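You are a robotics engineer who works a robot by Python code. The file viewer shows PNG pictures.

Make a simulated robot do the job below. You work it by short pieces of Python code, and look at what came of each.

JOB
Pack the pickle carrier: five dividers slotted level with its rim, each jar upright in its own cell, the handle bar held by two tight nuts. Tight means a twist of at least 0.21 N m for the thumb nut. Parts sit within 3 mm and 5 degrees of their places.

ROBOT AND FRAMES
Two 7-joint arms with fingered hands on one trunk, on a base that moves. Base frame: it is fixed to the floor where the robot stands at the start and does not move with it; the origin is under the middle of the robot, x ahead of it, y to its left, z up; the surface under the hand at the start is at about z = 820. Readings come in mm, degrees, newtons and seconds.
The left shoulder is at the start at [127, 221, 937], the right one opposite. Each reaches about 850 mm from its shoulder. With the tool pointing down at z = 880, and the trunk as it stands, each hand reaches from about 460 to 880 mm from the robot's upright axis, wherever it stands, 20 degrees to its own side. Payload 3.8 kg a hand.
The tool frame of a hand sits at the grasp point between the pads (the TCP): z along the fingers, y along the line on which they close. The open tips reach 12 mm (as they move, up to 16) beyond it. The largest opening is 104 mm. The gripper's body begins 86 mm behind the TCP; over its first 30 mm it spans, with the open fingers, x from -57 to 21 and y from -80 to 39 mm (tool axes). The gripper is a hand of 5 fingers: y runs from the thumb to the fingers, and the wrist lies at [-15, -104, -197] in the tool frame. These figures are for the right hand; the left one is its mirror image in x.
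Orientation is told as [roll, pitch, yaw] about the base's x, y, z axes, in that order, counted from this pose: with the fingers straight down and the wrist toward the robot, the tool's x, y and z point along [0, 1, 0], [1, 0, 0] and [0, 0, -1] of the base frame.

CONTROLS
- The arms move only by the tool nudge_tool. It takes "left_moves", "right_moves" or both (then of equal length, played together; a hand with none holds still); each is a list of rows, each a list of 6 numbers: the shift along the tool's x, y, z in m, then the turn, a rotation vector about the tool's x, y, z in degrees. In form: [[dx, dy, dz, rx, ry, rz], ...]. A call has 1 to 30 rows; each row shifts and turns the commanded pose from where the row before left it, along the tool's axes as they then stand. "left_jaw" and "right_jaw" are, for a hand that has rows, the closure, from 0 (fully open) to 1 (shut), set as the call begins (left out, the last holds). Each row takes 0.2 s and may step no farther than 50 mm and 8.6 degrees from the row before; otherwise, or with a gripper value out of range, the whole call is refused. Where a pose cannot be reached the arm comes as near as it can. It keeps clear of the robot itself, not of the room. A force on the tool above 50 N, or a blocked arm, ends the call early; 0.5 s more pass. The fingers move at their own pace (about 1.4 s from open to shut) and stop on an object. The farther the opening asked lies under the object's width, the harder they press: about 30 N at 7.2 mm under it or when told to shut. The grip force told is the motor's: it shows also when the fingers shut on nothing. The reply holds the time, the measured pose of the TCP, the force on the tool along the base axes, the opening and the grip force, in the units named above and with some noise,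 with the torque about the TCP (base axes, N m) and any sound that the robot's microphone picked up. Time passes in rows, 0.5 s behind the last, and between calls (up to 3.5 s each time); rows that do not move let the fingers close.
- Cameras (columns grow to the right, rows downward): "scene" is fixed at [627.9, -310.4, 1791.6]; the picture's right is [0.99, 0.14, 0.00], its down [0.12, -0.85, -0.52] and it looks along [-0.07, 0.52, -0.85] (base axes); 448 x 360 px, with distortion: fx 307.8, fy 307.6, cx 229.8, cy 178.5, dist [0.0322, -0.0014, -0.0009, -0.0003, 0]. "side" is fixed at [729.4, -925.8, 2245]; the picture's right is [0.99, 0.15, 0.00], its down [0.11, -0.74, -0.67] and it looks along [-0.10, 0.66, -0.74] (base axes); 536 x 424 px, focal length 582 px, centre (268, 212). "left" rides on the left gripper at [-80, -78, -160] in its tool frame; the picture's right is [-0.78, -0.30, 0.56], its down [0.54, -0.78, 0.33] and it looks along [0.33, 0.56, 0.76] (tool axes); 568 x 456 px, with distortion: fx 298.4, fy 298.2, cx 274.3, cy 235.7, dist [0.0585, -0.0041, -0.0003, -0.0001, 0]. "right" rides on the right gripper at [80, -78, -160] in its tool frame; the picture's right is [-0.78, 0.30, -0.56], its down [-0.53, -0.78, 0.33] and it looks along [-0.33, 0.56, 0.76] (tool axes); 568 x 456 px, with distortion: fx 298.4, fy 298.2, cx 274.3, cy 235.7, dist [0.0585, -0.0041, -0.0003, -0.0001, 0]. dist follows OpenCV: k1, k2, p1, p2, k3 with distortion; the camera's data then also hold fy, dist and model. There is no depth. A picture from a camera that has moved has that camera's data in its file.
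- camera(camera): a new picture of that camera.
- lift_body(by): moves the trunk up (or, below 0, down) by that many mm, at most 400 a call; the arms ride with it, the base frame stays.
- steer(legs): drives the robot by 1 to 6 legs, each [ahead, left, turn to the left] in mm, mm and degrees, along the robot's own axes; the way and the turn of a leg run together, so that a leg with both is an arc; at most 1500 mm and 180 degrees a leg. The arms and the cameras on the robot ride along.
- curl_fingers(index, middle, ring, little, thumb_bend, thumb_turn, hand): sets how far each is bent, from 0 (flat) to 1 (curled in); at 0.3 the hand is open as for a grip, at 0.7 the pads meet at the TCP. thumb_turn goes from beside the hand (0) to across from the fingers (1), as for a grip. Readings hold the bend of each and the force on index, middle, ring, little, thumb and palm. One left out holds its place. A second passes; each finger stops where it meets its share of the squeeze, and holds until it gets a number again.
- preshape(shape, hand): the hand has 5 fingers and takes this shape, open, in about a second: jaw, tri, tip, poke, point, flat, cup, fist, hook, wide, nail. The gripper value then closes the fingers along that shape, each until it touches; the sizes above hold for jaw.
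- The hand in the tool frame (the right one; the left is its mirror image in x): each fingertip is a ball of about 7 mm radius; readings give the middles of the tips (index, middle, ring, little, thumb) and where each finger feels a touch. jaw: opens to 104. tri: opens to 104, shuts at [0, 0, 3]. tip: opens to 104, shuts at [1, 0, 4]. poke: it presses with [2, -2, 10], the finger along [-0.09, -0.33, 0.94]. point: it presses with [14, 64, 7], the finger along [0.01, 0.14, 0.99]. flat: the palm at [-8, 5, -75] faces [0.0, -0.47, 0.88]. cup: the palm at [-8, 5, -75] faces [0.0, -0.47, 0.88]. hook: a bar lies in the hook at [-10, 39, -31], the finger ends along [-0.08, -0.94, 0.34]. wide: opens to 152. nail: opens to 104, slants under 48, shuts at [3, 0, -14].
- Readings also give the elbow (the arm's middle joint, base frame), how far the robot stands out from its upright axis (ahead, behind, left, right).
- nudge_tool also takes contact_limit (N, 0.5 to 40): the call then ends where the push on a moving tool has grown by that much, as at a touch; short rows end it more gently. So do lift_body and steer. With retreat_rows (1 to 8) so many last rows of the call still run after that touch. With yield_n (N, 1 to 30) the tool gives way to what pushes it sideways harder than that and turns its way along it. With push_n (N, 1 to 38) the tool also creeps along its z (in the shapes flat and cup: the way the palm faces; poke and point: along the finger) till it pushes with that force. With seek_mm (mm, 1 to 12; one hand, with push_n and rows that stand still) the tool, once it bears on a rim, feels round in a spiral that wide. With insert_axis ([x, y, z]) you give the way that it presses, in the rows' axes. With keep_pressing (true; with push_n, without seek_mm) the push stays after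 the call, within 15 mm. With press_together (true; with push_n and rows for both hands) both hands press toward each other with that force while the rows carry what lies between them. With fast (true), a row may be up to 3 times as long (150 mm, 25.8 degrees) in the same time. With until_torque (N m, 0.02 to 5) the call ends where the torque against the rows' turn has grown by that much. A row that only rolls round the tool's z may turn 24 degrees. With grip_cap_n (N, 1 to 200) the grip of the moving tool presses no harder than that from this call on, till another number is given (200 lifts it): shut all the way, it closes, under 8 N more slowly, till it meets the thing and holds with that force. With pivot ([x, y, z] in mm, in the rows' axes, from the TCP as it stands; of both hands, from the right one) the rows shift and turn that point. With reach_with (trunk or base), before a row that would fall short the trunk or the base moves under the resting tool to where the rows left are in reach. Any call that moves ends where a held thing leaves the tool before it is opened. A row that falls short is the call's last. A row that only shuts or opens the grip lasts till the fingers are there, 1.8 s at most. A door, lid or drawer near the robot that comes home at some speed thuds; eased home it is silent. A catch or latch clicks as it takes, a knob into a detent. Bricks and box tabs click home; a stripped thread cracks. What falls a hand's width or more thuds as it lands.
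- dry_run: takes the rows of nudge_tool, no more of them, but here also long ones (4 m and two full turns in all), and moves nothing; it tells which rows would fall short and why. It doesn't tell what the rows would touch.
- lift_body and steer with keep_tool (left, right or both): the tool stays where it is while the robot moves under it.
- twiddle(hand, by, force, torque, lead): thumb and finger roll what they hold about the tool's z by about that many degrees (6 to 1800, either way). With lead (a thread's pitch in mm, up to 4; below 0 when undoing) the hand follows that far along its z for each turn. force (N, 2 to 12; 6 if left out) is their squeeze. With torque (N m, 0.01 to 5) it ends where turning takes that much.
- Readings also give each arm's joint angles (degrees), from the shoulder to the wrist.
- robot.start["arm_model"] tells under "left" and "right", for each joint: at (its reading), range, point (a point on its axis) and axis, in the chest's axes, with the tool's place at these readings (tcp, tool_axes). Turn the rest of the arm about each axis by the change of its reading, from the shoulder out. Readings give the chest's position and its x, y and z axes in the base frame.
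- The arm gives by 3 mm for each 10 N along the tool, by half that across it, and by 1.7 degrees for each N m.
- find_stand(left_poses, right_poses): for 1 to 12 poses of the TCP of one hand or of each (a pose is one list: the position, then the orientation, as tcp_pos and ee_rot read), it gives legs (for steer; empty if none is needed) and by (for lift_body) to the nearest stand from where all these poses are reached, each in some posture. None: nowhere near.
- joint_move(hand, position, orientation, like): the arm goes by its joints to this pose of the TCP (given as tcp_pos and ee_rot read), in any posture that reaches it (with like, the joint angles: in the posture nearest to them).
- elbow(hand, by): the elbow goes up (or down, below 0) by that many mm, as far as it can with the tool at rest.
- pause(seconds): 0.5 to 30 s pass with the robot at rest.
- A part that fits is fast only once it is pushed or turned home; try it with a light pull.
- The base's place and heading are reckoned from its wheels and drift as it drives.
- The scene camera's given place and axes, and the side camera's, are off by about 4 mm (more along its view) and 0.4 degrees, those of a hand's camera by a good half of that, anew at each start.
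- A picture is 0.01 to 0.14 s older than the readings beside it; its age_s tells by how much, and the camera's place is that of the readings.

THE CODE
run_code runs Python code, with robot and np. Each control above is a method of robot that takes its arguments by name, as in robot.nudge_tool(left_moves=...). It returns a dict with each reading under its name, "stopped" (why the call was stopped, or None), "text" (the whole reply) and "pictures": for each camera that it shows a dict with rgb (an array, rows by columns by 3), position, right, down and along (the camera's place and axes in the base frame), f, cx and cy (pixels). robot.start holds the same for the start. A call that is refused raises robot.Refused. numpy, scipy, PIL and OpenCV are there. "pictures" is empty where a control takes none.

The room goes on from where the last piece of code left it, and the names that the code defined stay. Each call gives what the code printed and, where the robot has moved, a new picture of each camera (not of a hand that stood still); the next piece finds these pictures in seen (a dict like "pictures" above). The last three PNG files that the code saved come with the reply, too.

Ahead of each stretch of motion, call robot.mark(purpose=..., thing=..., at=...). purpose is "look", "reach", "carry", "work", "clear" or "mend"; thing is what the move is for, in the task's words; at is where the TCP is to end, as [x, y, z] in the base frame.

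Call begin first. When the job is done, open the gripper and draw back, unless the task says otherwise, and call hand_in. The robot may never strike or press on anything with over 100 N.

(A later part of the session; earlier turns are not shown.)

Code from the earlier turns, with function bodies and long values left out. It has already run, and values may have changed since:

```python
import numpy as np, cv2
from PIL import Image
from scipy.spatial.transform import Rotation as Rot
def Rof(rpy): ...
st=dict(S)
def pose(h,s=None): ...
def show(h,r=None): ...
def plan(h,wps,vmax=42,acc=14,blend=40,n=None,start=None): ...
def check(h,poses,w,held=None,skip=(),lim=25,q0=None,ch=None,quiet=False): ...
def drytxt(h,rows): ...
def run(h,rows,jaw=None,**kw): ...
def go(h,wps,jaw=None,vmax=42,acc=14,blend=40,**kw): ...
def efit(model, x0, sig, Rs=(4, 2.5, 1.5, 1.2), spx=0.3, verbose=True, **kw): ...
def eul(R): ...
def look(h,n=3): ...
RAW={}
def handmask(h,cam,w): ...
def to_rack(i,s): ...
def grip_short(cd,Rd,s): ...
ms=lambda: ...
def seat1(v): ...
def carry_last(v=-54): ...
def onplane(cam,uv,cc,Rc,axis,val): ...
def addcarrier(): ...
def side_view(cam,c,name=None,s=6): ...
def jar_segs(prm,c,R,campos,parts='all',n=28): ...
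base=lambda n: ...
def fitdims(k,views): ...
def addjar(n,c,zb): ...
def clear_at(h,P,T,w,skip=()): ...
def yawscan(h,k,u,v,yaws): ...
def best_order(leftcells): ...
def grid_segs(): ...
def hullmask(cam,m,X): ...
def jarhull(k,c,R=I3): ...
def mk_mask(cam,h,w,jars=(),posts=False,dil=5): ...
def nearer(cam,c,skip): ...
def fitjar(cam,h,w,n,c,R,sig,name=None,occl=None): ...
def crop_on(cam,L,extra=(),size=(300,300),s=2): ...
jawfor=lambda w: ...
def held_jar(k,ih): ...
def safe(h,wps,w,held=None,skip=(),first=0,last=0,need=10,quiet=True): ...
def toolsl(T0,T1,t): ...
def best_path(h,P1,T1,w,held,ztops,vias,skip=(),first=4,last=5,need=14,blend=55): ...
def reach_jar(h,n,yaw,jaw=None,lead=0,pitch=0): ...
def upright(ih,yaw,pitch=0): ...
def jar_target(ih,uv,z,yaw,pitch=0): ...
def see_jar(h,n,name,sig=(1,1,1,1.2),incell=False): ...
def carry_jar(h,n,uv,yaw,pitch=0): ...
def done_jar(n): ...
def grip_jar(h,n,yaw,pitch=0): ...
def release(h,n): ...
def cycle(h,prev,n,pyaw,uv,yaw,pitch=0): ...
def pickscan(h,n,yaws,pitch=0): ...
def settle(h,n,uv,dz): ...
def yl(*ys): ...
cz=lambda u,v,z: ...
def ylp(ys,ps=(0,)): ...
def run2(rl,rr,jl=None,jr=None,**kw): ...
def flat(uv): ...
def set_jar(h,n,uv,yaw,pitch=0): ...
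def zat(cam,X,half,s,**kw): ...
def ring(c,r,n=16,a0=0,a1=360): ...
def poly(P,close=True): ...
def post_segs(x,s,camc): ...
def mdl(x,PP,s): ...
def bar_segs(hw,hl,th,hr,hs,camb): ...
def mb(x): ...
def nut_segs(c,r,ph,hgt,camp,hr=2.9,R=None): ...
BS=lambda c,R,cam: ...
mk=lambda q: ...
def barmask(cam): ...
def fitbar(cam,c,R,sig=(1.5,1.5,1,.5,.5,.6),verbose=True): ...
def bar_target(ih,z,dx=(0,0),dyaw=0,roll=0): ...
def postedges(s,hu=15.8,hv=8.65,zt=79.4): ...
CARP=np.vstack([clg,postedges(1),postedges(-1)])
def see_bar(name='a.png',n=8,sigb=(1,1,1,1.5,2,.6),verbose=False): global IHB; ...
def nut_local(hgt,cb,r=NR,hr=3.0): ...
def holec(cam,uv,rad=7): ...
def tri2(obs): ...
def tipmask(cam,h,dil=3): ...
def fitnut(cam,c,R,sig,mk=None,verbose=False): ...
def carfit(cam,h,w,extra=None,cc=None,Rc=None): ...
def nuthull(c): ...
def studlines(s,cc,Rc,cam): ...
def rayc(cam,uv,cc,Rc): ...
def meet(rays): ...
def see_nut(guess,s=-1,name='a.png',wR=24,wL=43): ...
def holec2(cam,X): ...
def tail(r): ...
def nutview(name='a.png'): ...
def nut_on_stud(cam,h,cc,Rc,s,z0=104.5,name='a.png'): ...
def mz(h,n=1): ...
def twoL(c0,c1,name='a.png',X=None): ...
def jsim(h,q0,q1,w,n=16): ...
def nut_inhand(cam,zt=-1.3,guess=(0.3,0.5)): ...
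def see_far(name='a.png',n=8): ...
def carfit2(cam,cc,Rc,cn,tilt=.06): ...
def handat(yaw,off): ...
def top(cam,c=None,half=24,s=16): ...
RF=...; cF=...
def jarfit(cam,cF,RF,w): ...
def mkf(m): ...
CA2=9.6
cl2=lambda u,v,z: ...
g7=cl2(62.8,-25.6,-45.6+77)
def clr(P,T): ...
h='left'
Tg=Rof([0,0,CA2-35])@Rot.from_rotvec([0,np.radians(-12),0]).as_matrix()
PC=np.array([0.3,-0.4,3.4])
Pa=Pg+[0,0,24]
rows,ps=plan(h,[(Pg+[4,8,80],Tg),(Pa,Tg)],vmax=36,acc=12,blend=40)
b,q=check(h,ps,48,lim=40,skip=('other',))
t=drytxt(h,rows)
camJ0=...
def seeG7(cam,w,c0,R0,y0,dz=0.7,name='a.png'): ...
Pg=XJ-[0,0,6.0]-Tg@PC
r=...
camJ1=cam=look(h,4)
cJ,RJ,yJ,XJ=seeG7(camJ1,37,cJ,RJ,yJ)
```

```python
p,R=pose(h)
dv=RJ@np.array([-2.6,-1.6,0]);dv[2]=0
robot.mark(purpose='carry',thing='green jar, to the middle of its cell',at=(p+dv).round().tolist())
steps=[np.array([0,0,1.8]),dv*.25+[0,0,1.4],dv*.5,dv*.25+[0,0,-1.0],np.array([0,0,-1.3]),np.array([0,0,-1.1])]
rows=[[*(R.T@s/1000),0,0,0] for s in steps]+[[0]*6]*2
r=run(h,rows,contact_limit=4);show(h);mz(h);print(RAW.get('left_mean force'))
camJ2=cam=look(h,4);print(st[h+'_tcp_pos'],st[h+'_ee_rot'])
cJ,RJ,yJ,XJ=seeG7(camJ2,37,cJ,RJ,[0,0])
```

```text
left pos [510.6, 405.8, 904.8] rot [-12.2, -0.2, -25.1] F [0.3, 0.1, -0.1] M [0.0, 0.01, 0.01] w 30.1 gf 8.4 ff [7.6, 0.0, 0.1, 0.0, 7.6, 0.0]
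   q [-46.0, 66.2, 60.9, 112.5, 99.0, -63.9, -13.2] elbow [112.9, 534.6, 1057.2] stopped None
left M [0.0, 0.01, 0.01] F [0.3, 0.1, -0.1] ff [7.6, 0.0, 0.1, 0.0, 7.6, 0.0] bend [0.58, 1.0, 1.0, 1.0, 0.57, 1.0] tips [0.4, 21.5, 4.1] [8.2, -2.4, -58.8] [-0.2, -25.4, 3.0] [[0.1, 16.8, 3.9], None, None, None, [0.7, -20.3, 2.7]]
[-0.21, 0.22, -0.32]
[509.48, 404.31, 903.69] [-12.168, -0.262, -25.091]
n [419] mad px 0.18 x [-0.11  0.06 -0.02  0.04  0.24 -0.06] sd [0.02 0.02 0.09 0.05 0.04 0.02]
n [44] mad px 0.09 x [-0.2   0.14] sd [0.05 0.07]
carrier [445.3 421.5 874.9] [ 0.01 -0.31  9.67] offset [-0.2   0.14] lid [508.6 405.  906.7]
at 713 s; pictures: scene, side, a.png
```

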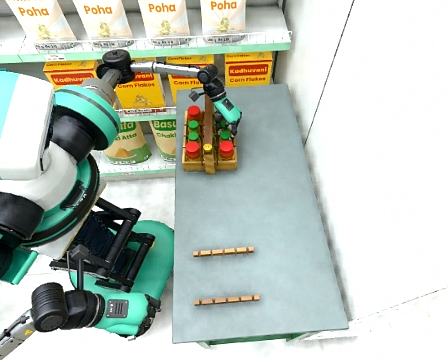

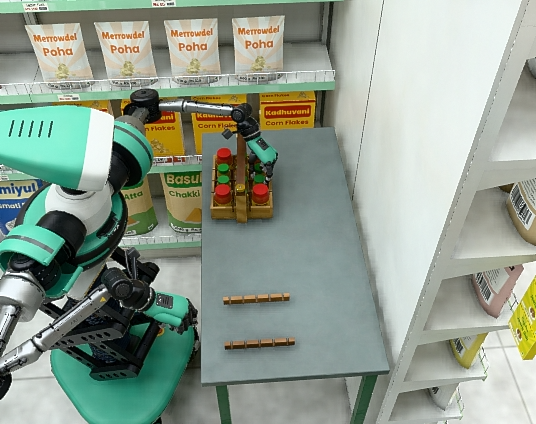

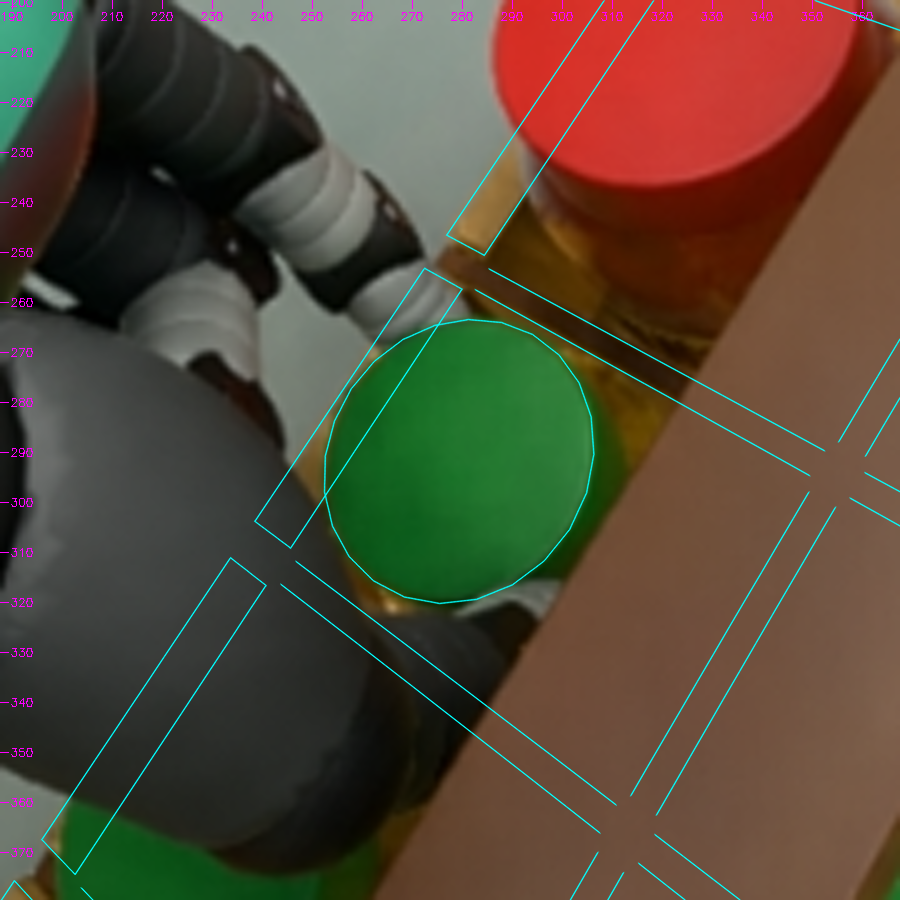

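```python
p,R=pose(h)
Pe=np.array([545,470,1110.]);Te=Rof([0,0,-25])
rows,ps=plan(h,[(p+[4,1,30],R),(p+[14,10,90],R),(Pe,Te)],vmax=36,acc=8,blend=25)
b,q=check(h,ps,48,lim=30,skip=('other','G7l','G7'));t=drytxt(h,rows);print(t)
if t.startswith('every') and min([v[0] for v in b.values()]+[99])>4:
    robot.mark(purpose='clear',thing='green jar',at=Pe.tolist())
    r=run(h,[[0]*6],jaw=jawfor(48));show(h)
    if st[h+'_grip_force']<2:
        r=run(h,rows[:5]);
        if not r['stopped']: r=run(h,rows[5:],jaw=0.0)
        show(h);mz(h)
camJ3=cam=look(h,6)
cJ,RJ,yJ,XJ=seeG7(camJ3,97,cJ,RJ,[0,0],name='b.png')
o5,L=jarfit(camJ3,cJ,RJ,97)
for k in o5: print(k,o5[k])
Image.fromarray(cv2.resize(cam['rgb'],None,fx=2.4,fy=2.4,interpolation=cv2.INTER_CUBIC)).save('a.png')
print(st['right_tcp_pos'],st['right_grip_width'])
```

```text
11 rows; q [-20.  84.  67.  95.  97. -91. -13.] elbow [ 192.  539. 1111.] margin (24, 6, 10) err 0.0 near {'wu1': (20.8, 0, (10, 31, 4)), 'D+': (23.6, 0, (0, -31, 3)), 'X0': (25.1, 0, (0, -31, 3)), 'X-': (26.0, 0, (-7, 31, 4)), 'G6': (16.4, 0, (0, -31, 3)), 'G6l': (10.7, 0, (0, -31, 3)), 'G4': (26.4, 0, (0, -31, 3)), 'G4l': (22.1, 0, (0, -33, -5)), 'G1': (23.3, 0, (0, -31, 3)), 'G1l': (19.2, 0, (0, -33, -5)), 'R4': (8.2, 0, (-7, 31, 4)), 'R4l': (10.1, 0, (-7, 31, 4)), 'bar': (8.0, 0, (0, -37, -44))}
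every row is in reach
left pos [510.6, 405.8, 904.9] rot [-12.2, -0.2, -25.1] F [0.4, 0.5, 0.5] M [0.01, 0.0, 0.01] w 48.7 gf 0.2 ff [0.1, 0.0, 0.0, 0.0, 0.1, 0.0]
   q [-46.0, 66.2, 60.9, 112.5, 99.0, -63.9, -13.2] elbow [112.9, 534.6, 1057.2] stopped None
left pos [547.2, 471.2, 1109.4] rot [0.0, 0.4, -25.0] F [0.0, -0.8, 0.1] M [-0.02, -0.01, -0.04] w 93.0 gf 0.1 ff [0.0, 0.1, 0.0, 0.1, 0.1, 0.0]
   q [-34.4, 84.8, 79.9, 94.2, 98.0, -90.2, -13.3] elbow [191.1, 537.6, 1118.1] stopped None
left M [-0.02, -0.01, -0.04] F [0.0, -0.8, 0.1] ff [0.0, 0.1, 0.0, 0.1, 0.1, 0.0] bend [0.31, 0.93, 0.95, 0.96, 0.34, 0.97] tips [-0.1, 58.0, 2.8] [8.6, -3.6, -47.8] [-0.8, -60.0, 1.2] [[0.1, 16.8, 3.9], None, None, None, [0.7, -20.3, 2.7]]
n [423] mad px 0.14 x [-0.02 -0.02  0.22  0.05  0.19 -0.01] sd [0.03 0.05 0.23 0.08 0.21 0.02]
n [50] mad px 0.10 x [-0.68  0.13] sd [0.06 0.07]
carrier [447.8 421.1 875.1] [-0.01 -0.05  9.5 ] offset [-0.68  0.13] lid [510.7 404.4 906.7]
G2 ((0, 87), array([1.2, 0. ]))
R1 ((-60, 87), array([ 1.5, -0.3]))
G3 ((-60, 27), array([ 0.6, -0.5]))
G5 ((-60, -27), array([ 1.5, -1.1]))
G6 ((0, -27), array([ 1.5, -1.4]))
G4 ((0, 27), array([1.5, 0.5]))
G1 ((60, 27), array([1.7, 1.2]))
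R3 ((60, 87), array([-1.6, -0.6]))
G7 ((60, -27), array([-0.5,  0. ]))
G8 ((0, -87), array([ 1.5, -0.3]))
R4 ((60, -87), array([ 1.6, -0.5]))
R2 ((-60, -87), array([1.5, 1.5]))
[408.8, -226.9, 1021.1] 55.7
at 720 s; pictures: scene, left, side, b.png, a.png
```

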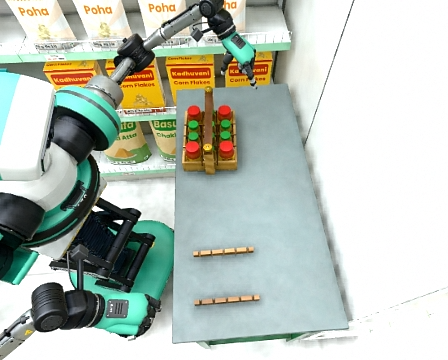

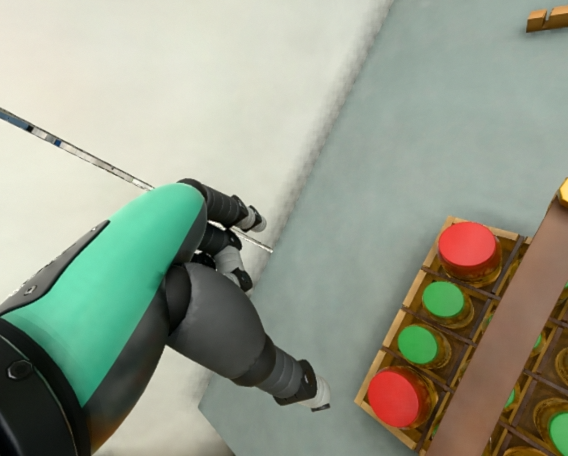

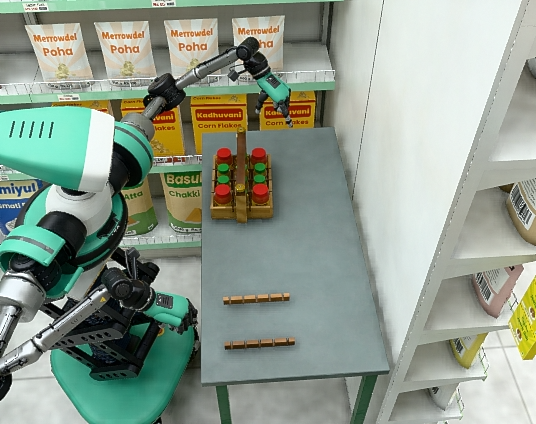

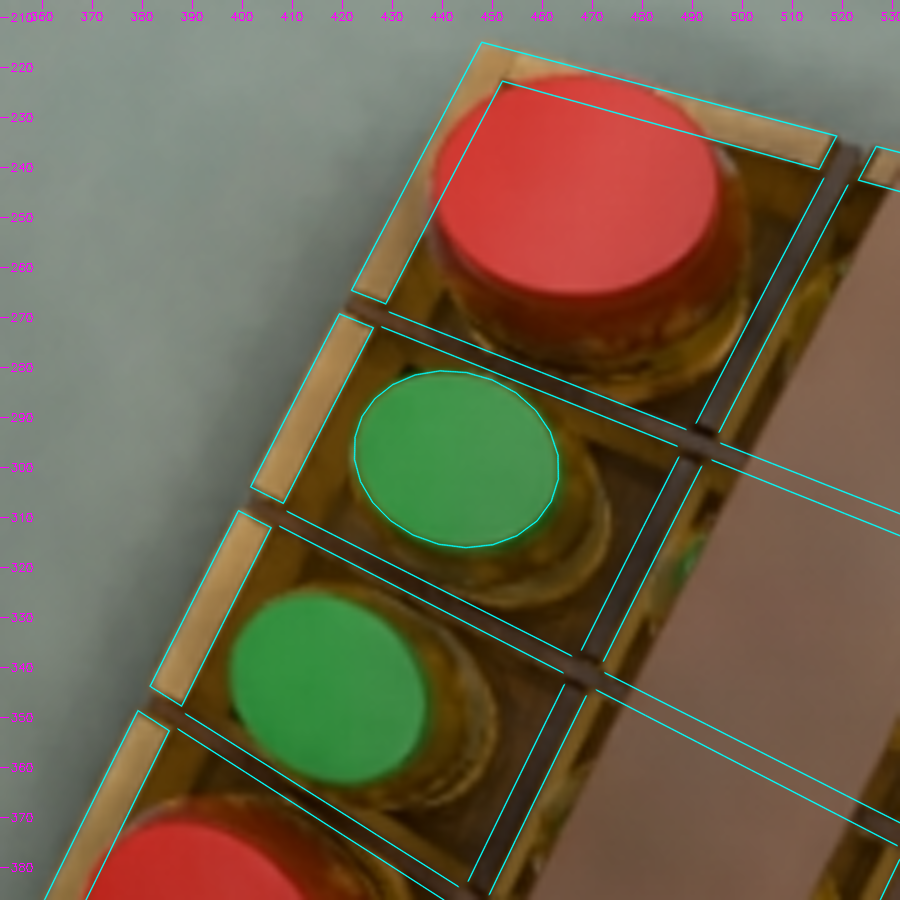

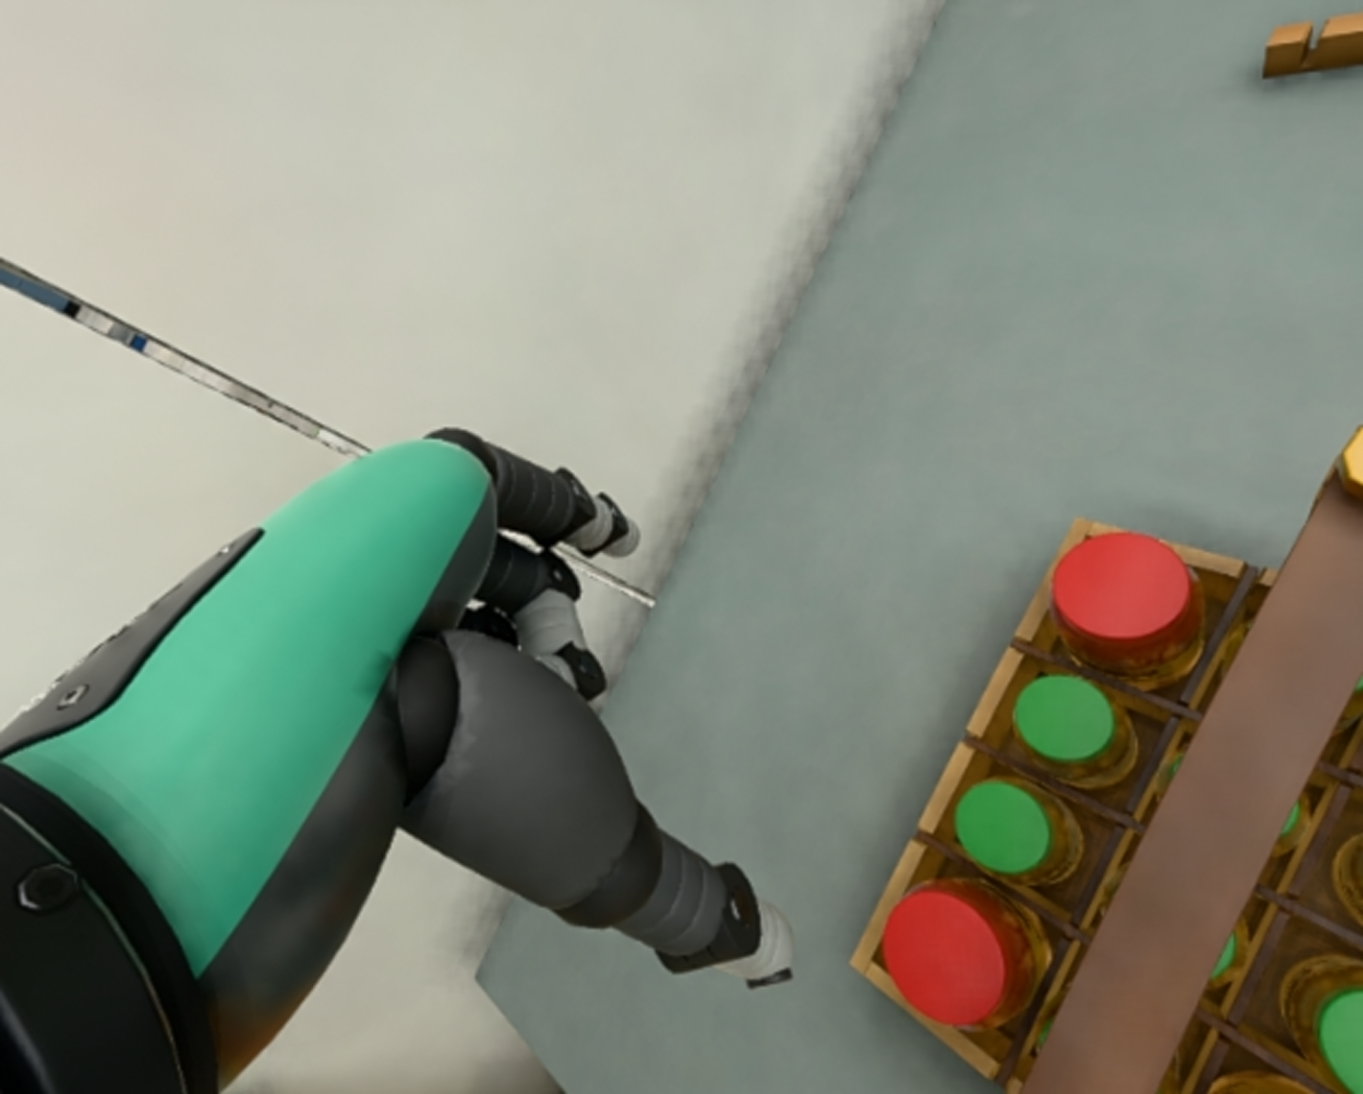

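Request:
hand_in()

```text
Handed in.
```

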